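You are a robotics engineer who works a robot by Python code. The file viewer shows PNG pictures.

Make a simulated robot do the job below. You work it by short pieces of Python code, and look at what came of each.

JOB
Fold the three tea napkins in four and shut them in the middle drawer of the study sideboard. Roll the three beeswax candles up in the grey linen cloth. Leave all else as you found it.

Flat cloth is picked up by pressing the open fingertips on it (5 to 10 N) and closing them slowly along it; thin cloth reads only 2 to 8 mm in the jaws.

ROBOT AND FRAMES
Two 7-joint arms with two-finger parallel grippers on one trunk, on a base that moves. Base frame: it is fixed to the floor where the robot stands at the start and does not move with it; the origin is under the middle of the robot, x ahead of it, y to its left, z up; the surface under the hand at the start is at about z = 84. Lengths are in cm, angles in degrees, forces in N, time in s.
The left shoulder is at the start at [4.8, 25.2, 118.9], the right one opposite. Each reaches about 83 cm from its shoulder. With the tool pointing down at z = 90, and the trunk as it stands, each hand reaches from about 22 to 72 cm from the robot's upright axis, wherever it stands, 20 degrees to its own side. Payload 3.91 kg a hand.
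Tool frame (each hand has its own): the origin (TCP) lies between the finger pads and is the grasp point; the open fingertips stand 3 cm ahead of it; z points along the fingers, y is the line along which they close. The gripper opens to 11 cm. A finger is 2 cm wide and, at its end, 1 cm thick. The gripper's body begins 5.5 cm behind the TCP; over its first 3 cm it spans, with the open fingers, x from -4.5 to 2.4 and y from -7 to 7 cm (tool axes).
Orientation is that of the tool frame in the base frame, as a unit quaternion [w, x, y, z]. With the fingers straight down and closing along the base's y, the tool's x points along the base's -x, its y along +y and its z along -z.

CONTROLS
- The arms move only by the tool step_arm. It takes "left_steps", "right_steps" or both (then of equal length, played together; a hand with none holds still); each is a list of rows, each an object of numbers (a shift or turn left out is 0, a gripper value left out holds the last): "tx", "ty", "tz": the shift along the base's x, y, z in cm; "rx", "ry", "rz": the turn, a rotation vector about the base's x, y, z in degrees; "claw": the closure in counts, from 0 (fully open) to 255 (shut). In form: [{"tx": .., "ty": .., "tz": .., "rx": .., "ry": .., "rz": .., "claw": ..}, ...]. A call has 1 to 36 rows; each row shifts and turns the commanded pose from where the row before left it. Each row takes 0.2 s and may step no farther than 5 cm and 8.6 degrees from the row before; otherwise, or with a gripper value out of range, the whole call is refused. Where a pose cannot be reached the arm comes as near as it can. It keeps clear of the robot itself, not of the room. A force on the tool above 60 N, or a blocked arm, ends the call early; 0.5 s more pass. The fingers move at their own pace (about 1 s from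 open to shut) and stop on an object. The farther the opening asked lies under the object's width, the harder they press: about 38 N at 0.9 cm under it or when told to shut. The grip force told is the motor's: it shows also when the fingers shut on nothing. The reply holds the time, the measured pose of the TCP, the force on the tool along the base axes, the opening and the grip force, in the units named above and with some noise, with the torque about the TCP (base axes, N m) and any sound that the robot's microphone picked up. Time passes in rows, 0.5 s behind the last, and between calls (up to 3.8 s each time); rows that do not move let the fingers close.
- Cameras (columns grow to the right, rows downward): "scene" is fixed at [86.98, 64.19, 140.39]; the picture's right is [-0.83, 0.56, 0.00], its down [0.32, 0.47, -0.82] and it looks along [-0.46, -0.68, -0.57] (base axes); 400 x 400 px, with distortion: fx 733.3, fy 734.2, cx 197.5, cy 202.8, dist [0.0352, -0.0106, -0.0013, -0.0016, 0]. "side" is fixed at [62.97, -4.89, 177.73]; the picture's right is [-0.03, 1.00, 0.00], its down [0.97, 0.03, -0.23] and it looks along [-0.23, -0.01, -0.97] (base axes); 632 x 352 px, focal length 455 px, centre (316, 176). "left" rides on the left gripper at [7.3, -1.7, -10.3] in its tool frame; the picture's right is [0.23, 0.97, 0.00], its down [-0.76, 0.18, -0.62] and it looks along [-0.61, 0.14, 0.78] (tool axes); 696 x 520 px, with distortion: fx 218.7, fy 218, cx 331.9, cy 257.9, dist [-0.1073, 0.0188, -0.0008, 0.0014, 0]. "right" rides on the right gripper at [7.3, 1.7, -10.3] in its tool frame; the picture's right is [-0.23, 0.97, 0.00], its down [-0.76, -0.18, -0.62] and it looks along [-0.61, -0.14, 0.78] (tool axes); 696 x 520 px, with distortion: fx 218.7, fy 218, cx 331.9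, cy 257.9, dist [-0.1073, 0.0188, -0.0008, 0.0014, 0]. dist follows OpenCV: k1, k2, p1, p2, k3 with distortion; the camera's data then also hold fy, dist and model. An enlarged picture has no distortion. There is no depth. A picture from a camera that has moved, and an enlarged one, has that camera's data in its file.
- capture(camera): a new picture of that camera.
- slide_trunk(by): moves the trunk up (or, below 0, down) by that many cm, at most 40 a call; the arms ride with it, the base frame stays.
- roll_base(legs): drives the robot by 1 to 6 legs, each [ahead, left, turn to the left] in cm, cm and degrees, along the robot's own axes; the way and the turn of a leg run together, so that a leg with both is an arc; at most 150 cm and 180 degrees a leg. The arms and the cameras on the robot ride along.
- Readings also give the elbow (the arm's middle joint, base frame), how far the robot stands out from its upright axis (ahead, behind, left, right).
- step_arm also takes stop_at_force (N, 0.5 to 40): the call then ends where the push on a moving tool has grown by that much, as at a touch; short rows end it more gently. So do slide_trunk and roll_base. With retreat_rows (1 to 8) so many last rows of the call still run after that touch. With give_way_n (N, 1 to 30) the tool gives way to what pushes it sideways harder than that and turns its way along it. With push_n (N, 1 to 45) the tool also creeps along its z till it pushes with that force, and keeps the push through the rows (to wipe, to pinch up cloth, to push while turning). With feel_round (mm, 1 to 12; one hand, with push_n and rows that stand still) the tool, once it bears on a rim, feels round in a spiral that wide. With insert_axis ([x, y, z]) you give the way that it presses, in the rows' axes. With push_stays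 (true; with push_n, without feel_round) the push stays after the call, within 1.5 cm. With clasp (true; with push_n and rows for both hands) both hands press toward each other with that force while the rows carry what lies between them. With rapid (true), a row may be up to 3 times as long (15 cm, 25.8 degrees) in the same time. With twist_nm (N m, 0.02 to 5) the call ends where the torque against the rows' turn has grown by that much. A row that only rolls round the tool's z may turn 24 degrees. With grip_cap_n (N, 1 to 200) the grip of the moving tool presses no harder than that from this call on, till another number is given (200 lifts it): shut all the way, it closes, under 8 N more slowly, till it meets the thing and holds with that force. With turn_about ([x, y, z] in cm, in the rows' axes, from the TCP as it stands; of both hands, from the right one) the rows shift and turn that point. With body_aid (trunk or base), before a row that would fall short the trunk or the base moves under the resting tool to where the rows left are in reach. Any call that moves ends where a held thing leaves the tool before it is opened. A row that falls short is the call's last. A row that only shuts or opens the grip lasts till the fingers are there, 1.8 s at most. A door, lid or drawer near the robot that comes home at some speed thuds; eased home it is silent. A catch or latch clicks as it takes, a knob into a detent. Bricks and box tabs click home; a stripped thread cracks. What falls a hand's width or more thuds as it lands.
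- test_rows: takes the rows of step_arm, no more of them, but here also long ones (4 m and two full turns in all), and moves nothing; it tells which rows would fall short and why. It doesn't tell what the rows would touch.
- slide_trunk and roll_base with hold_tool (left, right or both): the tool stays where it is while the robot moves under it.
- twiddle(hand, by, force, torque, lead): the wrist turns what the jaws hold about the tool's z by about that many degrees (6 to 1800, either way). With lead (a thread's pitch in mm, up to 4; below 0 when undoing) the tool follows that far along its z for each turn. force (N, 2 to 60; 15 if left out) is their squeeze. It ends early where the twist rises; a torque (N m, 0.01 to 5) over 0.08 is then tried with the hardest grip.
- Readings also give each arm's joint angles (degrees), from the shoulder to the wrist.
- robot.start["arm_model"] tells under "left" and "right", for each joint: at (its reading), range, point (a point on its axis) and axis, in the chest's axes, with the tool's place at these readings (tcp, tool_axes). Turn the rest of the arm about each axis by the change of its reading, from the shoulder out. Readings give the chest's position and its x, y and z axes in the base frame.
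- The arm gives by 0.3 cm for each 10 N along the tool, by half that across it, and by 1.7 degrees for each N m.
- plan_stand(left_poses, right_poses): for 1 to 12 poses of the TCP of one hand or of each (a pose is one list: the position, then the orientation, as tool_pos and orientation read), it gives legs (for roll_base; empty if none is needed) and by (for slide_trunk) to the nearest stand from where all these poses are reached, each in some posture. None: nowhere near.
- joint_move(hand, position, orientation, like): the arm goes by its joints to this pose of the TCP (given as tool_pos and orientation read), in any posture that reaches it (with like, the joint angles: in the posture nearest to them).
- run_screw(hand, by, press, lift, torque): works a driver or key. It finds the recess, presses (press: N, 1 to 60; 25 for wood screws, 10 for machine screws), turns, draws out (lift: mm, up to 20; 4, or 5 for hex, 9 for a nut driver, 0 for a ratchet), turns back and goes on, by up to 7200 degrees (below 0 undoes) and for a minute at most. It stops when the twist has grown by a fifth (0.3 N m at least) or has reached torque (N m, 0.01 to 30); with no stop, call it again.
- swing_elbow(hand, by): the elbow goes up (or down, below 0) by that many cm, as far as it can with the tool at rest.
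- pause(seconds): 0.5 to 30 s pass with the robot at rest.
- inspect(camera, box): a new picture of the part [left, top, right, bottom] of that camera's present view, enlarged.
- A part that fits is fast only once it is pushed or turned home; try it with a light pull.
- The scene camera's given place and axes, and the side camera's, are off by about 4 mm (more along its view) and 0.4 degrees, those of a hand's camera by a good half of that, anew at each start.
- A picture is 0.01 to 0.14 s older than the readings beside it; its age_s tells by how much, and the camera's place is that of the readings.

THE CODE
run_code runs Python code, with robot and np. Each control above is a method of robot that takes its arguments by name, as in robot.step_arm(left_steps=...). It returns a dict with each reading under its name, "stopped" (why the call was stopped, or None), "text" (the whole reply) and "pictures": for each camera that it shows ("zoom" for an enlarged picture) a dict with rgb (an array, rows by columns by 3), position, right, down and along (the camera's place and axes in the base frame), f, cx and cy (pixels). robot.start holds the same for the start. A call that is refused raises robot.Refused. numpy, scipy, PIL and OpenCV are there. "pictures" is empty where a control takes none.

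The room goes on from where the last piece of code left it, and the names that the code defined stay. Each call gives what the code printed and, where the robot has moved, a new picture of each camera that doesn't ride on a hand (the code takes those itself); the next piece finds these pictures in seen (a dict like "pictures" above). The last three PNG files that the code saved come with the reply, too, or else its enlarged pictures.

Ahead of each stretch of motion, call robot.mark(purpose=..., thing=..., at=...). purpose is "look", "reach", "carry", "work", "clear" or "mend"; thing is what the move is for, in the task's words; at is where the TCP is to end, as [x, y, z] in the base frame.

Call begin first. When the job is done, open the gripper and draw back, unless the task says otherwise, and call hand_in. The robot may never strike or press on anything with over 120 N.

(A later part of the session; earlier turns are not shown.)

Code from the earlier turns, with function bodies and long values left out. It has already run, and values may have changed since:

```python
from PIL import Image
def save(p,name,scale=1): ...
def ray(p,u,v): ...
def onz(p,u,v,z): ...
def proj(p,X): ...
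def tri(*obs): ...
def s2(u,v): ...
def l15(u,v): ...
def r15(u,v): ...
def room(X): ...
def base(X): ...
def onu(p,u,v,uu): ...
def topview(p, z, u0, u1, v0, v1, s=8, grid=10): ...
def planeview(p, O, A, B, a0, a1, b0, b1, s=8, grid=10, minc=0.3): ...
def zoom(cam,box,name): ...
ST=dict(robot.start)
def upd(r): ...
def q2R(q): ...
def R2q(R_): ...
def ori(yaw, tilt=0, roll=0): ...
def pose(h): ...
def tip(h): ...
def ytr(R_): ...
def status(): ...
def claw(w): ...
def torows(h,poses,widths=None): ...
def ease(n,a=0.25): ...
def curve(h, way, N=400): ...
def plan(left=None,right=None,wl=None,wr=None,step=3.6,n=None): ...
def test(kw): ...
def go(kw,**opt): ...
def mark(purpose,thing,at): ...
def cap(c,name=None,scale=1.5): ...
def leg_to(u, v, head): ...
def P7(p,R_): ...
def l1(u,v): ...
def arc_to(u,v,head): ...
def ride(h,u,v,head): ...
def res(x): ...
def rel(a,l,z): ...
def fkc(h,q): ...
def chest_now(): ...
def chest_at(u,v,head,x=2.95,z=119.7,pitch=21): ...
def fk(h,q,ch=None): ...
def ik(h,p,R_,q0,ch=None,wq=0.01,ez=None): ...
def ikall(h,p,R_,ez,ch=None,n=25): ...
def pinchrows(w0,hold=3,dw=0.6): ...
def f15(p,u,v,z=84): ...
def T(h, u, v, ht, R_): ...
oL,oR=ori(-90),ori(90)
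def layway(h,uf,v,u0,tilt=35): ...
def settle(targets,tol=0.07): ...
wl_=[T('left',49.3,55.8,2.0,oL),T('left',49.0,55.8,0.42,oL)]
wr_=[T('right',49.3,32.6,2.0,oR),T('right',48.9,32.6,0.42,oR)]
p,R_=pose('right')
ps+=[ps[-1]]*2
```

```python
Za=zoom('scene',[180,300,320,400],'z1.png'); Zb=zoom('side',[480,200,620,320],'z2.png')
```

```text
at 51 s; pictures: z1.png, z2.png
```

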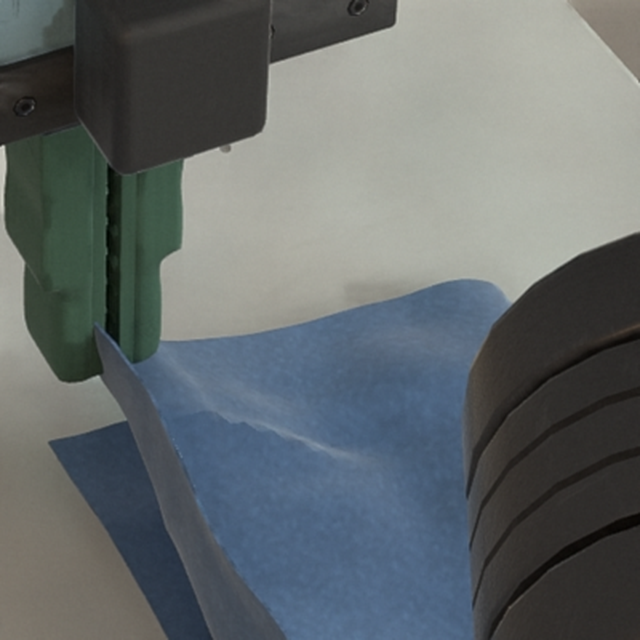

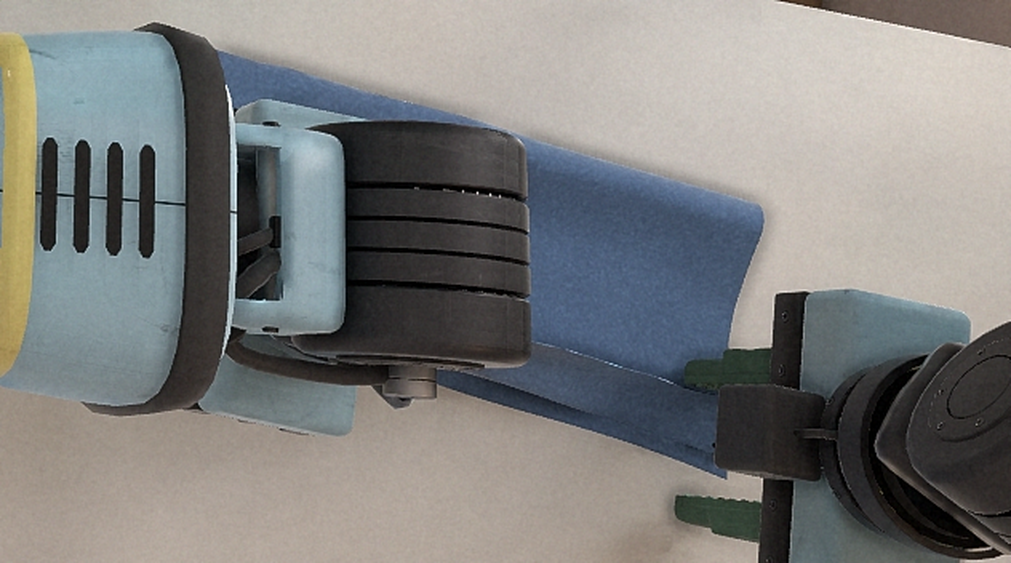

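```python
w=[T('right',50.0,33.8,9.5,oR)]
mark('mend','blue tea napkin',w[-1][0])
go(plan(right=w,n=6)); status()
Zb=zoom('left',[240,150,420,330],'z1.png'); Za=zoom('side',[480,200,620,320],'z2.png'); R9=cap('right','r.png')
```

```text
left tcp [54.88 55.75 87.19] tip [54.88 55.75 84.19] ytr [-89.78   0.09  -0.07] w 4.48 grip 0.1 F [-0.12  0.08 -0.2 ] elbow [ 26.89  67.11 112.51] q [98.9, 23.1, -93.7, 72.0, 82.3, -78.8, -62.1]
right tcp [49.99 33.85 96.57] tip [50.01 33.86 93.57] ytr [89.81  0.1  -0.23] w 0.18 grip 38.4 F [ 0.21 -0.06 -0.1 ] elbow [ 54.07   3.28 115.1 ] q [103.1, 20.3, -87.2, 101.5, 82.8, -91.6, 13.5]
robot [ 7.37 20.6 ] heading 22.4 chest [  9.88  21.79 119.89] trunk [-44.9, 6.5] out [64.0, 28.0, 42.0, 40.0] clock 52.5 stopped None
at 53 s; pictures: scene, side, z1.png, z2.png, r.png
```

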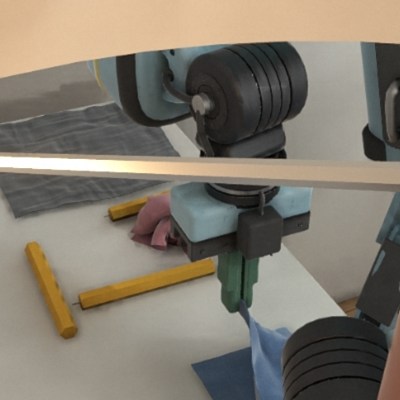

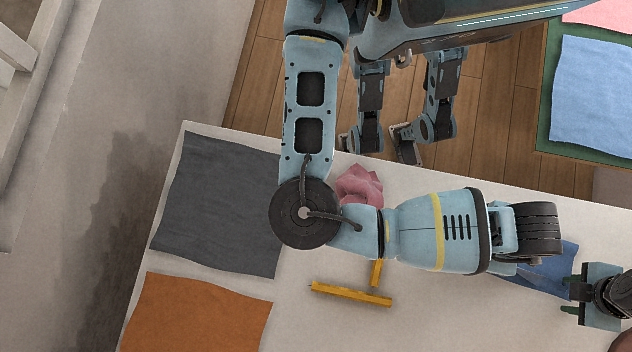

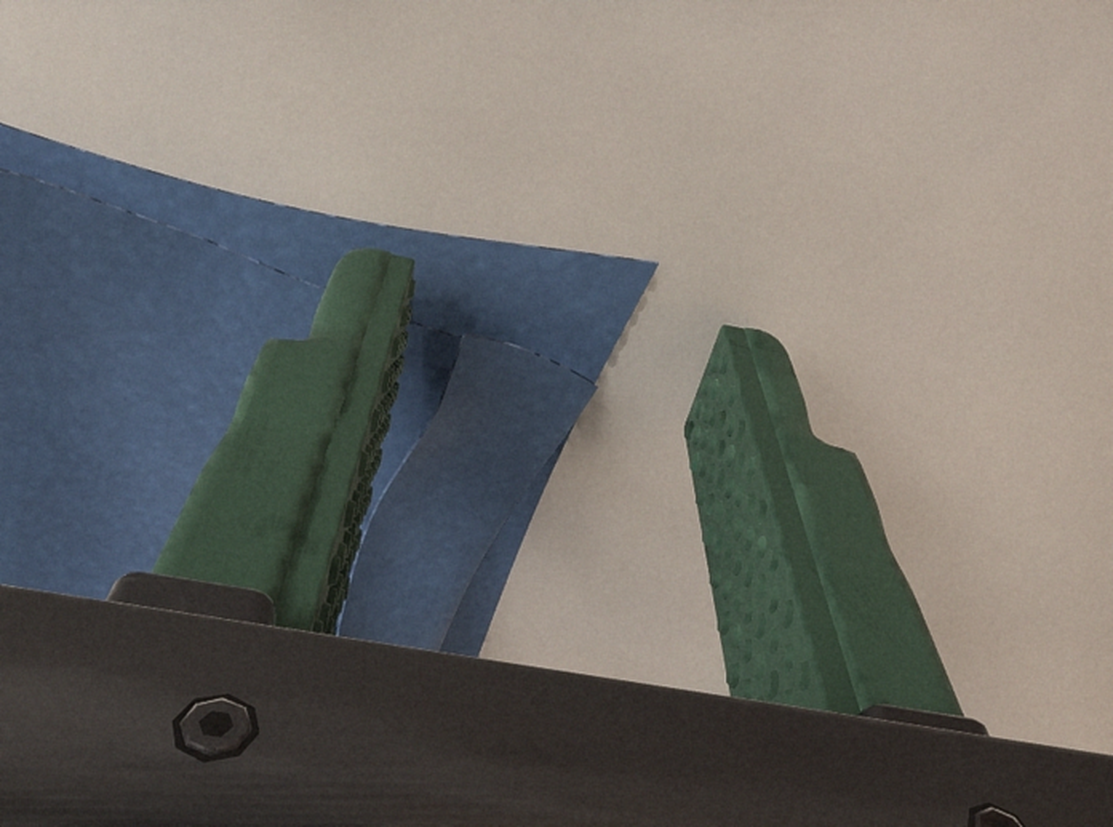

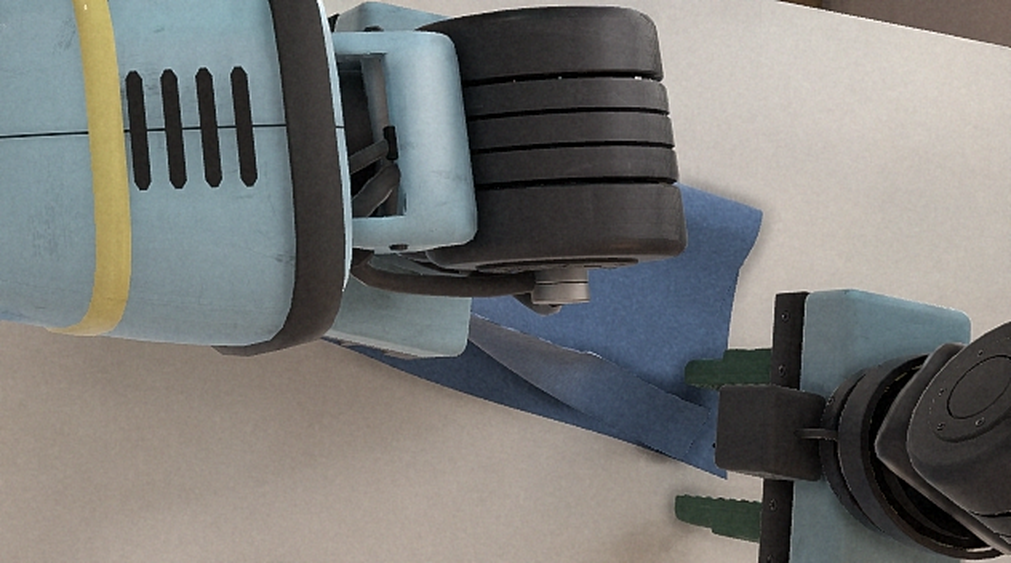

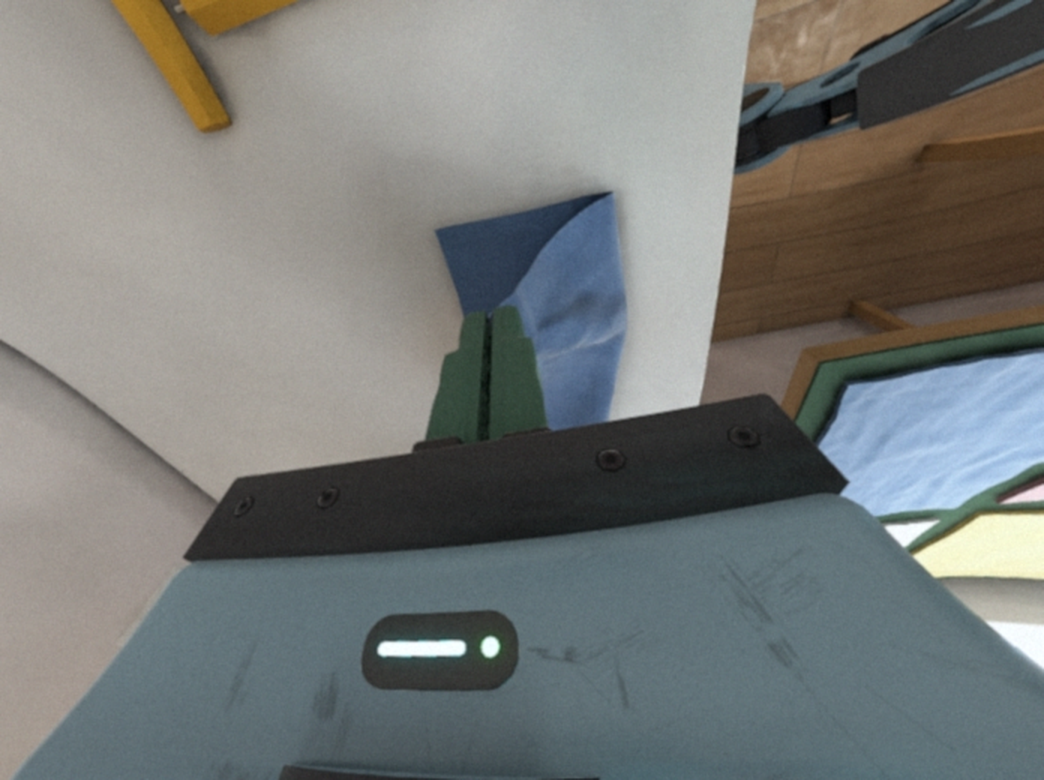

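```python
w=[T('left',53.0,53.5,1.0,oL),T('left',52.0,48.0,1.3,oL)]
kw=plan(left=w,wl=6.0,step=1.8); test(kw)
mark('mend','blue tea napkin',w[-1][0])
go(kw); status()
Zb=zoom('left',[240,130,420,330],'z1.png'); Za=zoom('side',[480,200,620,320],'z2.png')
```

```text
every row is in reach
left tcp [51.98 47.99 88.03] tip [51.98 47.98 85.03] ytr [-90.26   0.16   0.01] w 5.99 grip 0.0 F [-0.06 -0.21 -0.2 ] elbow [ 27.78  66.26 112.7 ] q [99.9, 21.1, -94.9, 84.7, 80.6, -80.2, -47.7]
right tcp [49.99 33.83 96.54] tip [50.   33.84 93.54] ytr [89.81  0.1  -0.23] w 0.18 grip 37.7 F [0. 0. 0.] elbow [ 54.17   3.3  114.98] q [103.3, 20.3, -87.1, 101.7, 82.9, -91.7, 13.6]
robot [ 7.37 20.6 ] heading 22.4 chest [  9.93  21.8  119.79] trunk [-44.9, 6.5] out [58.0, 28.0, 41.0, 40.0] clock 54.1 stopped None
at 54 s; pictures: scene, side, z1.png, z2.png
```

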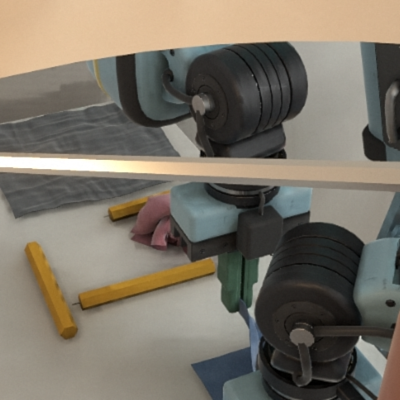

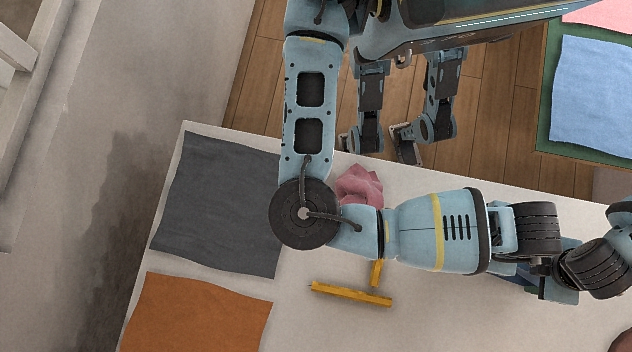

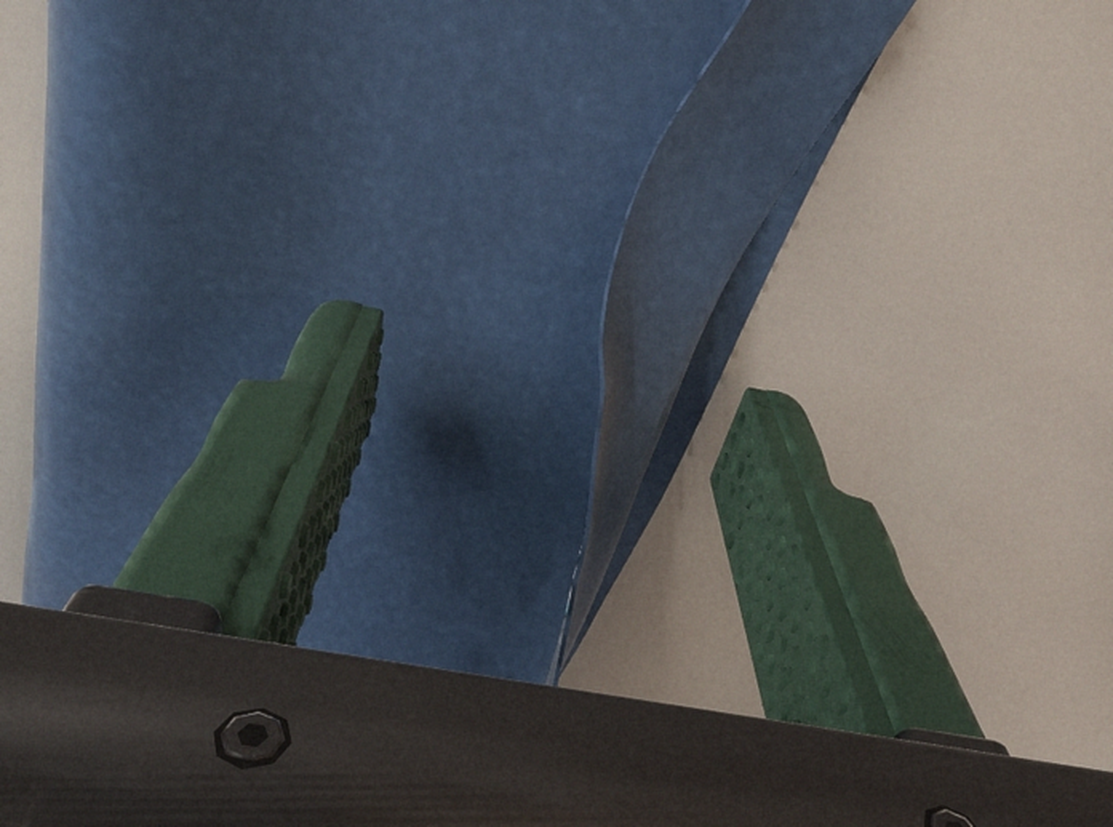

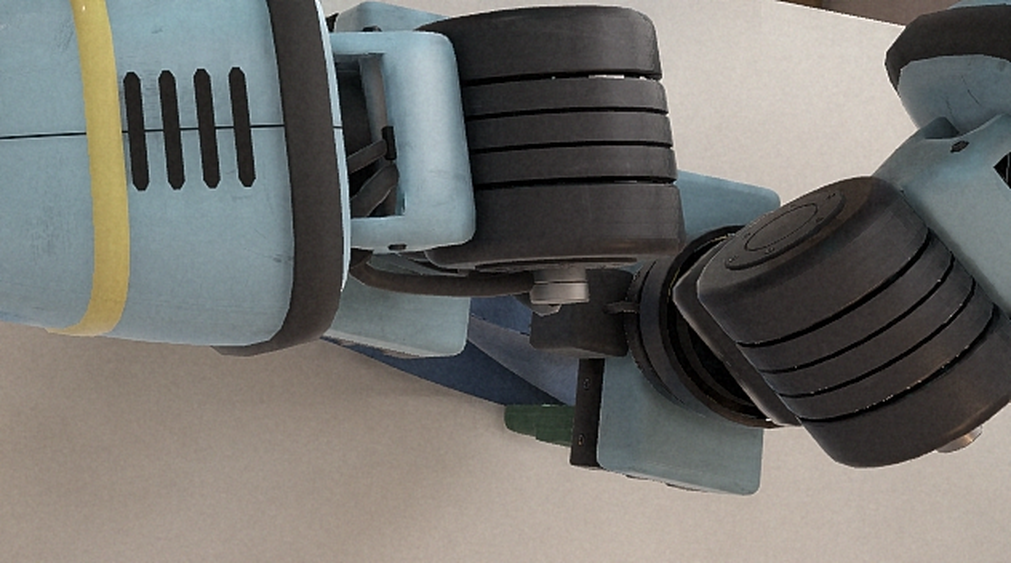

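```python
ps=[T('left',u,v,ht,oL) for u,v,ht in [(52.6,48.0,1.25),(53.2,48.0,1.2),(53.8,48.0,1.15),(54.2,48.0,1.1),(54.2,48.2,1.1),(54.35,49.0,1.05),(54.5,50.0,1.0),(54.7,51.0,1.0),(54.9,52.0,0.95),(55.1,53.0,0.9),(55.3,53.9,0.9),(55.4,54.5,0.9)]]
mark('mend','blue tea napkin',ps[-1][0])
go(dict(left_steps=torows('left',ps,[4.8,3.5,2.2,1.25]+[None]*8))); status()
Zb=zoom('left',[240,130,420,330],'z1.png'); Za=zoom('side',[480,200,620,320],'z2.png')
```

```text
left tcp [55.37 54.6  87.64] tip [55.37 54.59 84.64] ytr [-89.86   0.09  -0.07] w 1.22 grip 0.0 F [ 0.13 -0.18  0.5 ] elbow [ 27.63  66.55 112.79] q [100.0, 21.6, -94.2, 71.7, 83.1, -79.1, -61.1]
right tcp [49.98 33.83 96.55] tip [49.99 33.84 93.55] ytr [89.81  0.1  -0.23] w 0.18 grip 38.0 F [0.1  0.02 0.  ] elbow [ 54.17   3.3  114.98] q [103.3, 20.3, -87.1, 101.7, 82.9, -91.7, 13.6]
robot [ 7.37 20.6 ] heading 22.4 chest [  9.93  21.81 119.77] trunk [-44.9, 6.5] out [64.0, 28.0, 42.0, 40.0] clock 57.0 stopped None
at 57 s; pictures: scene, side, z1.png, z2.png
```

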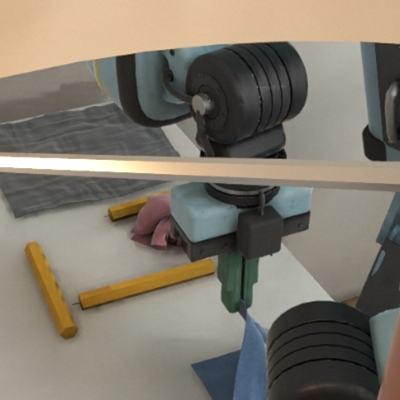

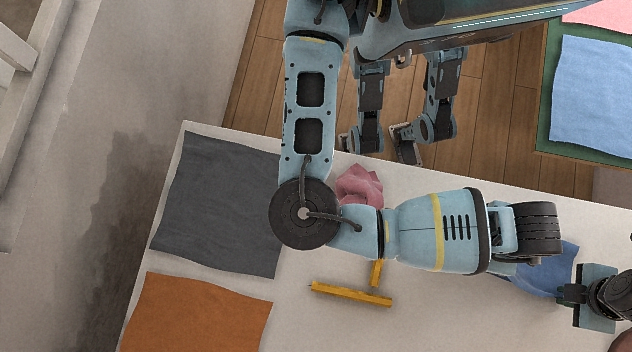

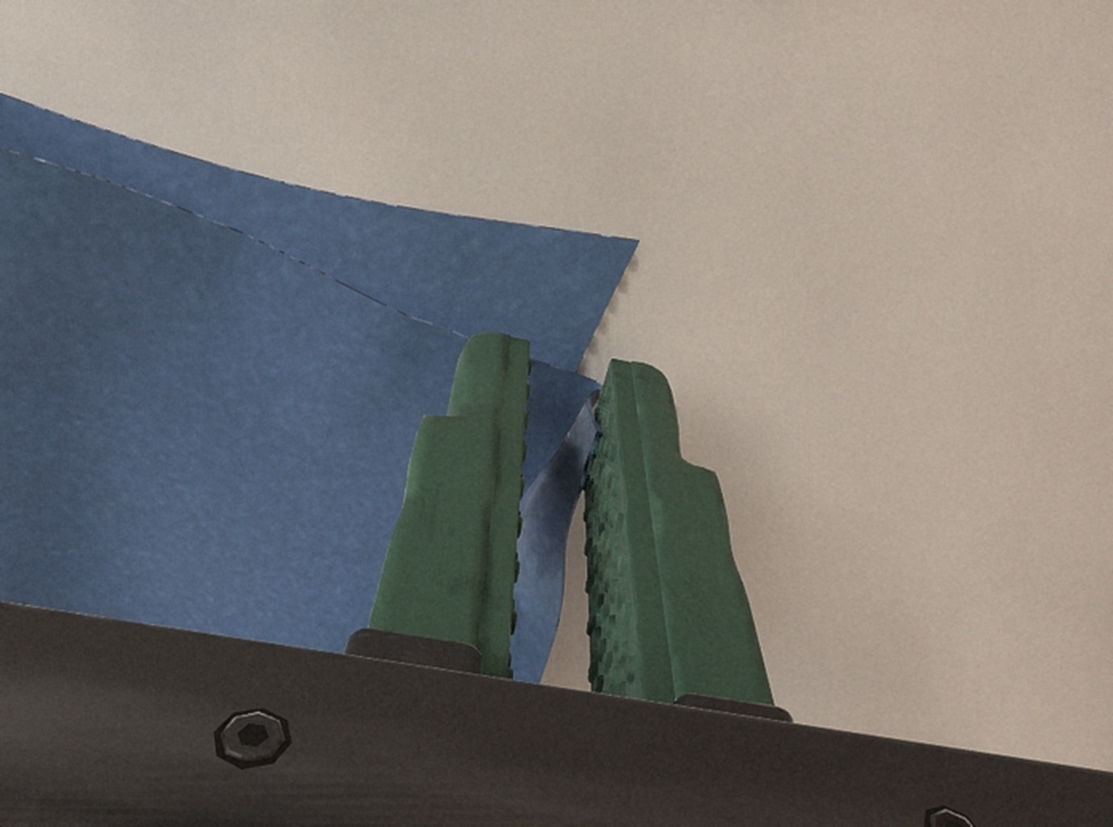

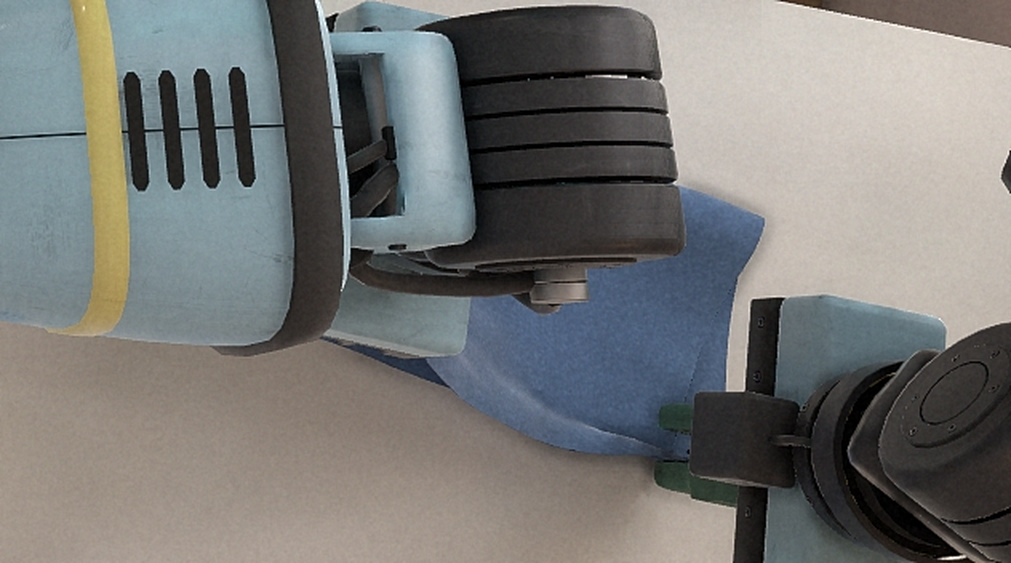

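```python
mark('mend','blue tea napkin',pose('left')[0])
go(dict(left_steps=[dict(claw=255),dict(claw=255)])); print(ST['left_width'])
wl_=[T('left',53.6,55.4,3.0,ori(-90,0,-6)),T('left',52.0,56.3,4.6,ori(-90,0,-15))]
wr_=[T('right',50.0,32.9,7.0,ori(90,0,6)),T('right',50.0,32.3,4.6,ori(90,0,15))]
mark('mend','blue tea napkin',wl_[-1][0])
go(plan(left=wl_,right=wr_,step=1.8)); status()
L9=cap('left','l.png'); R9=cap('right','r.png')
a=topview(L9,83.9,36,60,44,62,24,2); b=topview(R9,84.2,36,60,27,45,24,2)
Image.fromarray(np.hstack([a,b])).save('t1.png')
```

```text
0.18
left tcp [52.77 56.24 91.21] tip [52.01 56.25 88.31] ytr [-90.03  -0.09 -14.77] w 0.18 grip 37.7 F [ 0.56 -0.31  0.3 ] elbow [ 28.61  65.6  114.49] q [102.7, 19.3, -93.6, 64.5, 91.6, -94.8, -66.8]
right tcp [50.8  32.29 91.56] tip [50.02 32.31 88.66] ytr [90.1   0.33 15.03] w 0.18 grip 38.0 F [0.08 0.12 0.  ] elbow [ 53.57   1.46 111.32] q [96.0, 22.9, -86.0, 92.3, 91.4, -88.1, 0.8]
robot [ 7.37 20.6 ] heading 22.4 chest [  9.88  21.77 119.92] trunk [-44.9, 6.5] out [66.0, 28.0, 40.0, 42.0] clock 59.6 stopped None
at 60 s; pictures: scene, side, l.png, r.png, t1.png
```

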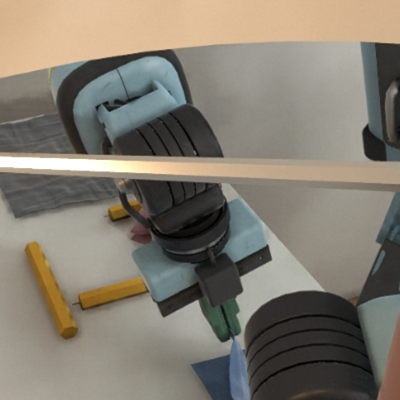

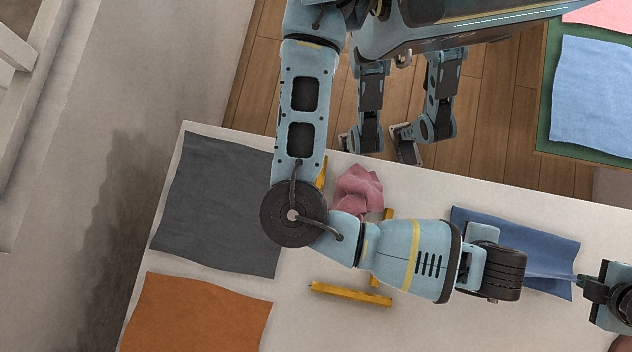

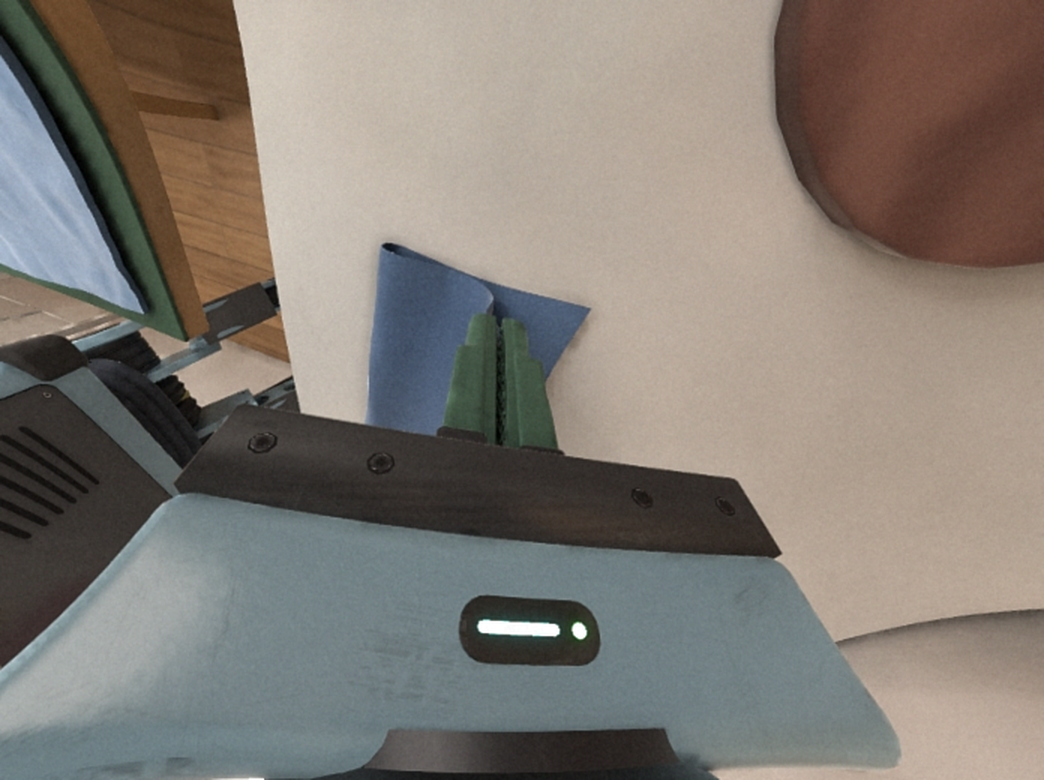

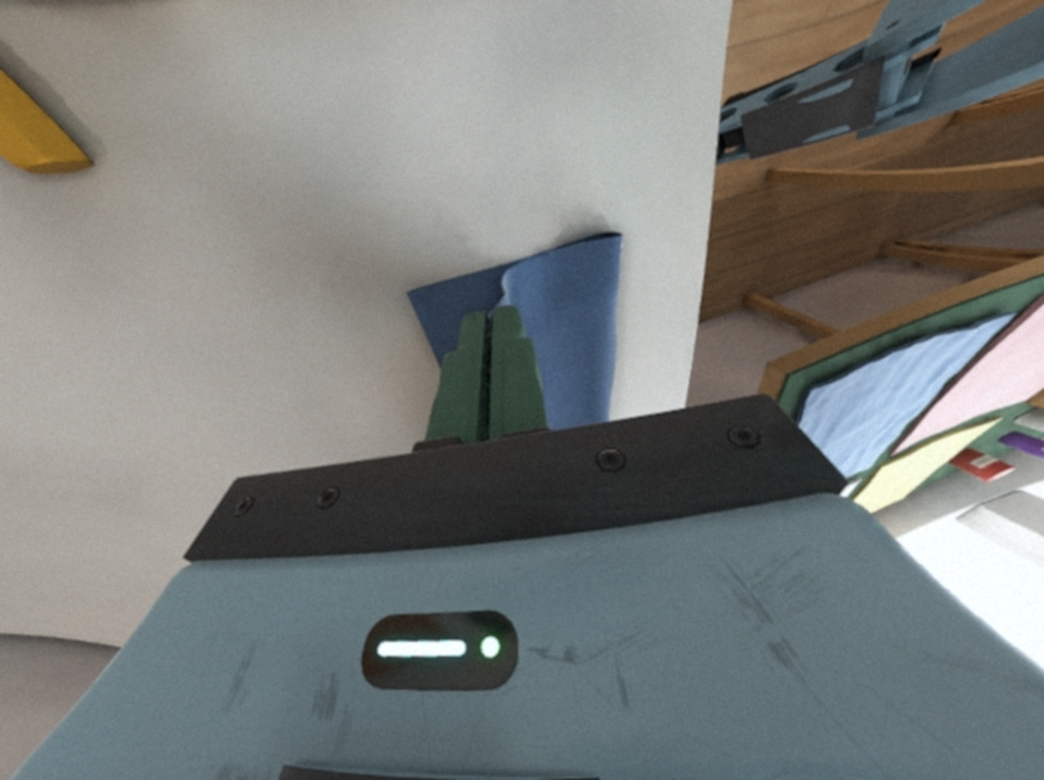

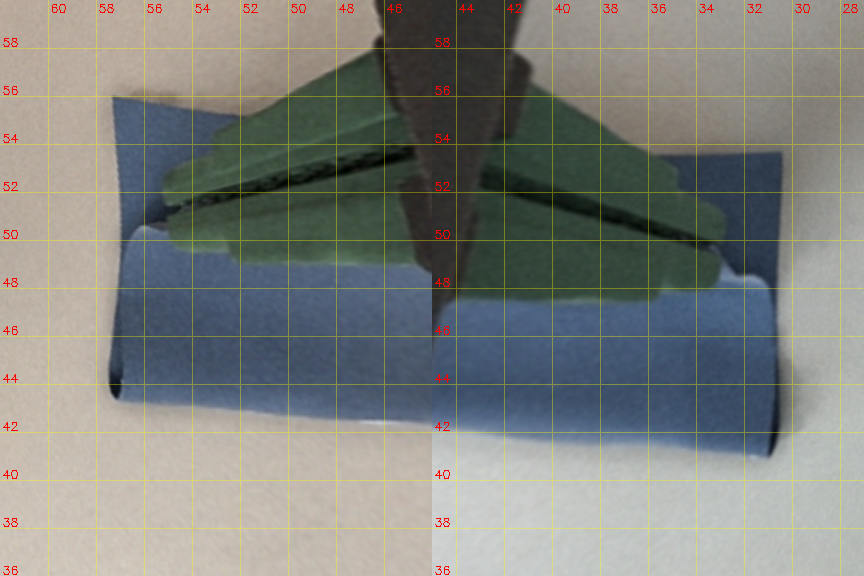

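```python
wl_=[T('left',52.6,56.2,2.2,ori(-85,0,-21)),T('left',53.6,56.2,1.0,ori(-85,0,-23))]
wr_=[T('right',50.5,32.0,2.2,ori(95,0,24)),T('right',51.5,31.9,1.0,ori(95,0,30))]
kw=plan(left=wl_,right=wr_,step=1.6); r=robot.test_rows(**kw); print(r['text'])
mark('mend','blue tea napkin',wl_[-1][0])
go(kw); status()
L9=cap('left'); R9=cap('right'); Za=zoom('side',[430,180,600,320],'z1.png')
a=topview(L9,83.9,36,60,44,62,24,2); b=topview(R9,84.2,36,60,27,45,24,2)
Image.fromarray(np.hstack([a,b])).save('t1.png')
```

```text
every row is in reach
left tcp [54.78 56.34 87.48] tip [53.6  56.24 84.72] ytr [-85.08   0.06 -23.19] w 0.18 grip 38.1 F [0.05 0.31 0.5 ] elbow [ 32.23  58.32 111.99] q [98.6, 5.4, -94.5, 35.2, 92.8, -99.6, -76.9]
right tcp [52.93 32.1  87.7 ] tip [51.43 31.95 85.11] ytr [94.93 -0.37 30.18] w 0.18 grip 37.4 F [0.  0.  0.1] elbow [ 52.37   4.19 108.4 ] q [90.9, 17.7, -84.4, 71.5, 100.7, -94.0, -19.2]
robot [ 7.37 20.6 ] heading 22.4 chest [  9.87  21.77 119.92] trunk [-44.9, 6.5] out [71.0, 28.0, 32.0, 40.0] clock 62.0 stopped None
at 62 s; pictures: scene, side, z1.png, t1.png
```

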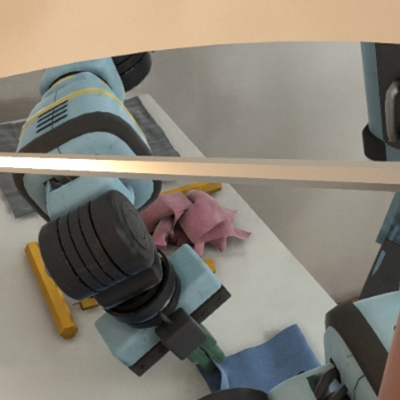

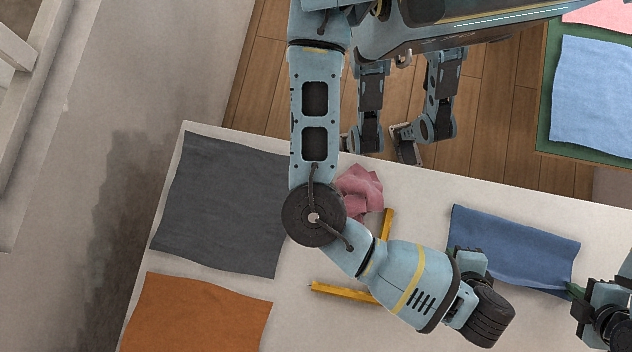

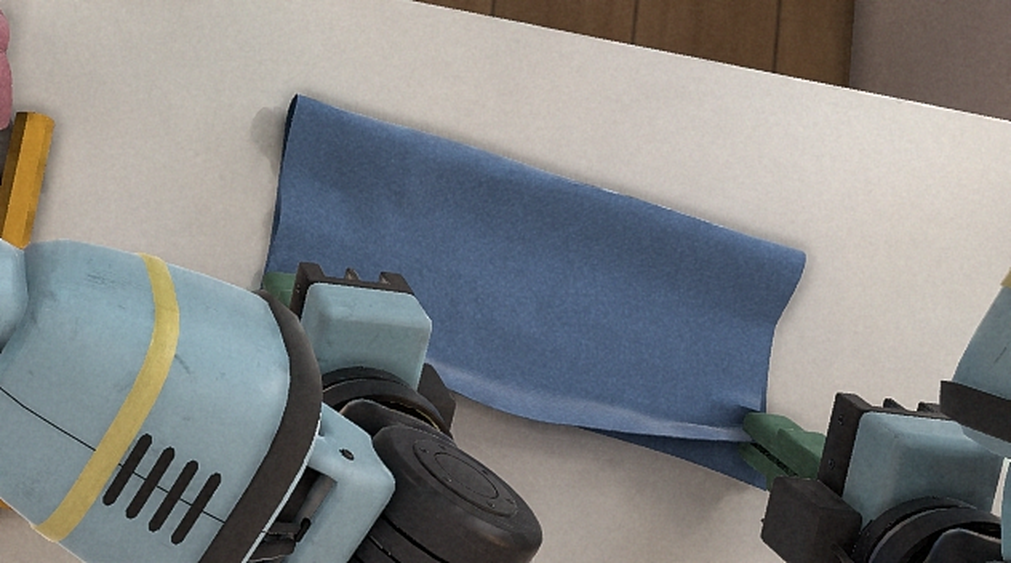

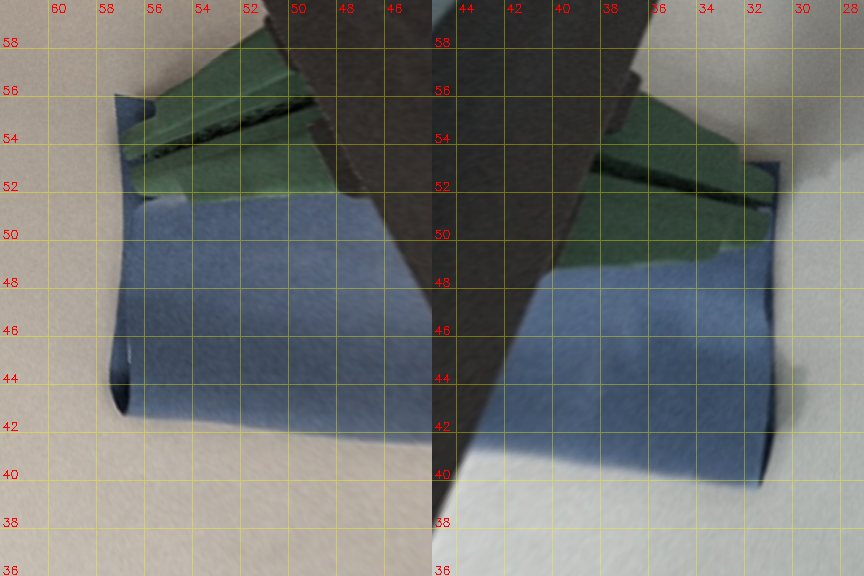

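```python
pl,Rl=pose('left'); pr,Rr=pose('right')
rowsL=torows('left',[(pl+np.array([0.15,0,0.1]),Rl),(pl+np.array([0.3,0,0.3]),Rl)],[1.5,2.6])
rowsR=torows('right',[(pr+np.array([0.3,0,0.15]),Rr),(pr+np.array([0.6,0,0.45]),Rr)],[1.5,2.6])
wl_=[(pl+np.array([1.3,0,2.6]),Rl),T('left',50.0,57.0,7.5,ori(-60,0,-6))]
wr_=[(pr+np.array([1.9,0,2.6]),Rr),T('right',55.5,32.0,7.5,ori(120,0,8))]
kw=plan(left=wl_,right=wr_,step=3.2)
for h,pre in(('left',rowsL),('right',rowsR)):
    k=h+'_steps'
    for key in('tx','ty','tz'): kw[k][0][key]-=sum(r_[key] for r_ in pre)
    kw[k]=pre+kw[k]
mark('clear','blue tea napkin',wr_[-1][0])
go(kw); status()
L9=cap('left'); R9=cap('right'); Za=zoom('side',[430,180,600,320],'z1.png')
a=topview(L9,83.9,36,60,28,62,20,2); b=topview(R9,84.2,36,60,28,62,20,2); c=topview(Za,84.2,36,60,28,62,20,2)
Image.fromarray(np.vstack([np.hstack([a,b]),np.hstack([c,0*c])])).save('t1.png')
```

```text
left tcp [50.34 57.1  94.18] tip [50.07 56.93 91.2 ] ytr [-59.96   0.33  -6.07] w 2.55 grip 0.1 F [ 0.17 -0.38 -0.4 ] elbow [ 24.    70.88 116.09] q [104.9, 31.5, -91.6, 83.4, 91.0, -87.7, -30.5]
right tcp [55.96 32.15 94.47] tip [55.6  31.93 91.5 ] ytr [120.31  -0.1    8.18] w 2.55 grip 0.0 F [0.08 0.12 0.1 ] elbow [ 54.     2.94 114.21] q [101.5, 20.6, -86.9, 86.1, 88.2, -93.7, -32.6]
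robot [ 7.37 20.6 ] heading 22.4 chest [  9.88  21.78 119.89] trunk [-44.9, 6.5] out [61.0, 28.0, 47.0, 41.0] clock 64.7 stopped None
at 65 s; pictures: scene, side, z1.png, t1.png
```

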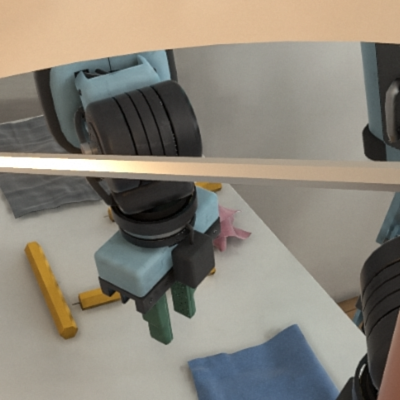

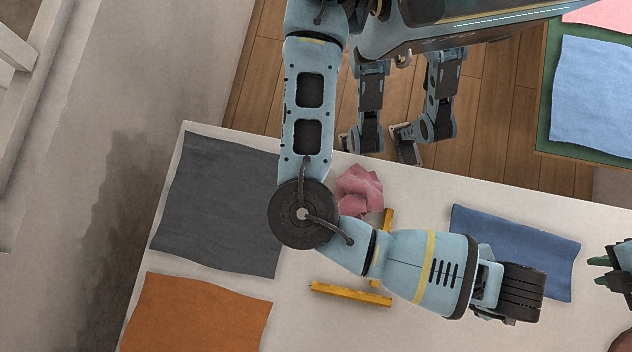

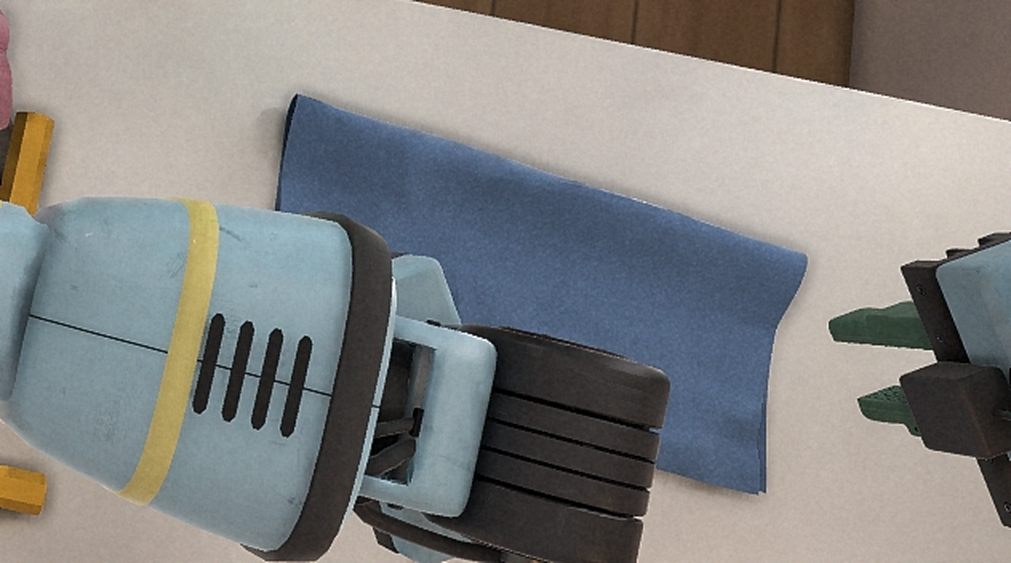

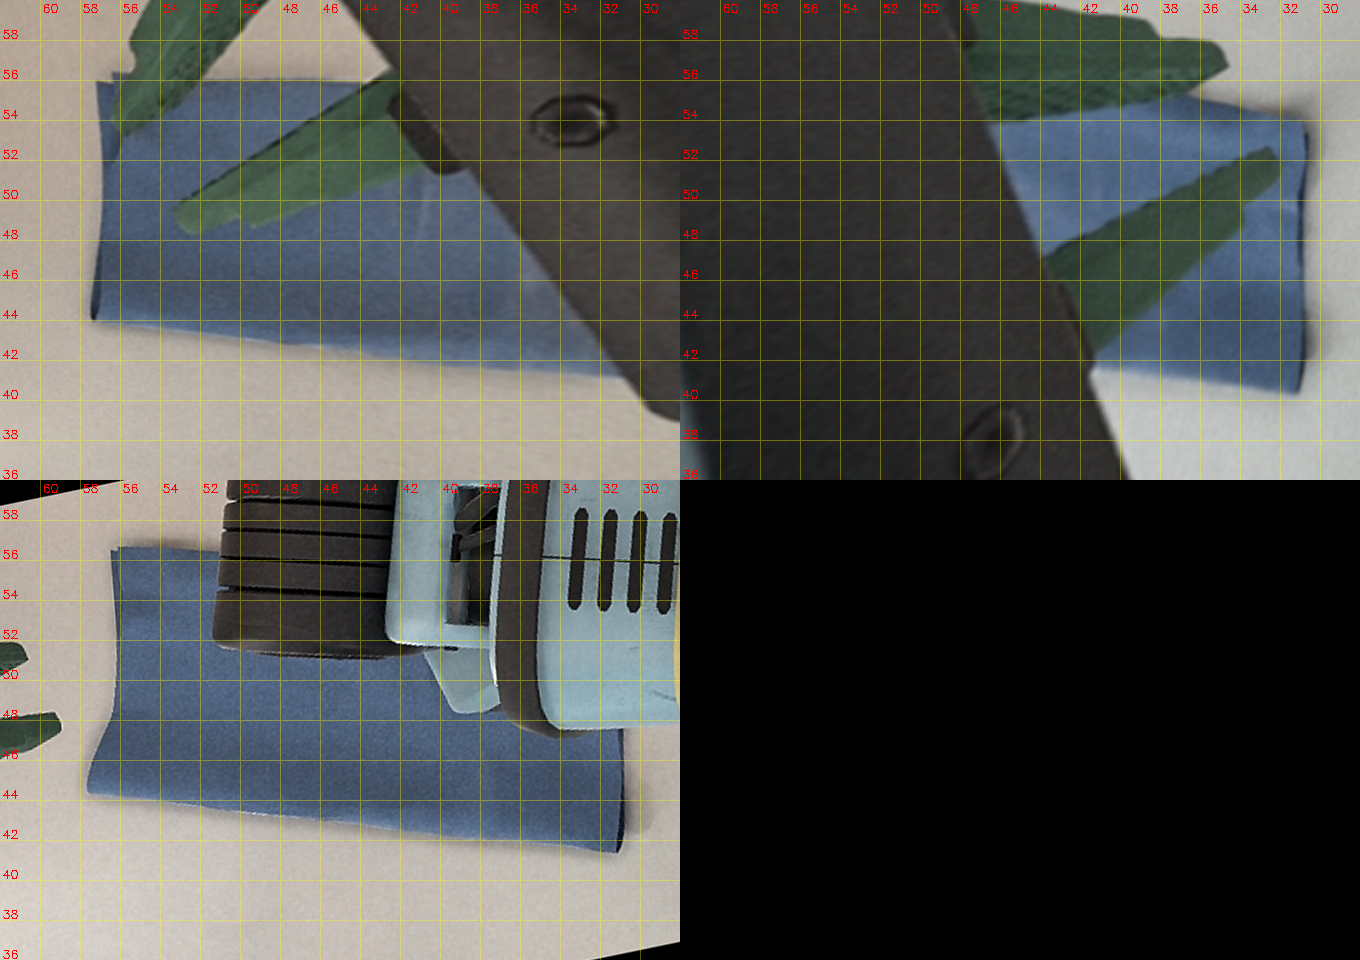

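```python
oN=ori(0,9); oF=ori(180,7)
wl_=[T('left',43.5,50.0,6.5,ori(-22,6)),T('left',43.1,44.0,2.5,oN)]
wr_=[T('right',56.0,38.0,6.5,ori(155,4,3)),T('right',54.1,43.9,2.5,oF)]
kw=plan(left=wl_,right=wr_,wl=4.6,wr=4.6,step=4.0); r=robot.test_rows(**kw); print(r['text'])
if r['text'].startswith('every'):
    mark('reach','blue tea napkin',wr_[-1][0])
    go(kw); status()
    L9=cap('left','l.png'); R9=cap('right','r.png')
    a=topview(L9,84.1,36,60,28,62,20,2); b=topview(R9,84.4,36,60,28,62,20,2)
    Image.fromarray(np.hstack([a,b])).save('t1.png')
```

```text
every row is in reach
left tcp [42.6  44.01 89.13] tip [43.05 44.02 86.16] ytr [0.01 8.62 0.18] w 4.66 grip 0.0 F [-0.01 -0.51  0.  ] elbow [ 23.94  70.13 111.9 ] q [97.7, 30.3, -95.4, 115.5, 66.5, -80.7, 65.4]
right tcp [54.4  43.95 89.53] tip [54.03 43.96 86.55] ytr [179.71   7.16  -0.27] w 4.59 grip 0.1 F [0.2  0.03 0.2 ] elbow [ 50.38  13.81 111.62] q [97.9, 0.9, -88.3, 61.7, 85.1, -85.7, -96.9]
robot [ 7.37 20.6 ] heading 22.4 chest [  9.95  21.82 119.72] trunk [-44.9, 6.5] out [63.0, 28.0, 46.0, 31.0] clock 67.6 stopped None
at 68 s; pictures: scene, side, l.png, r.png, t1.png
```

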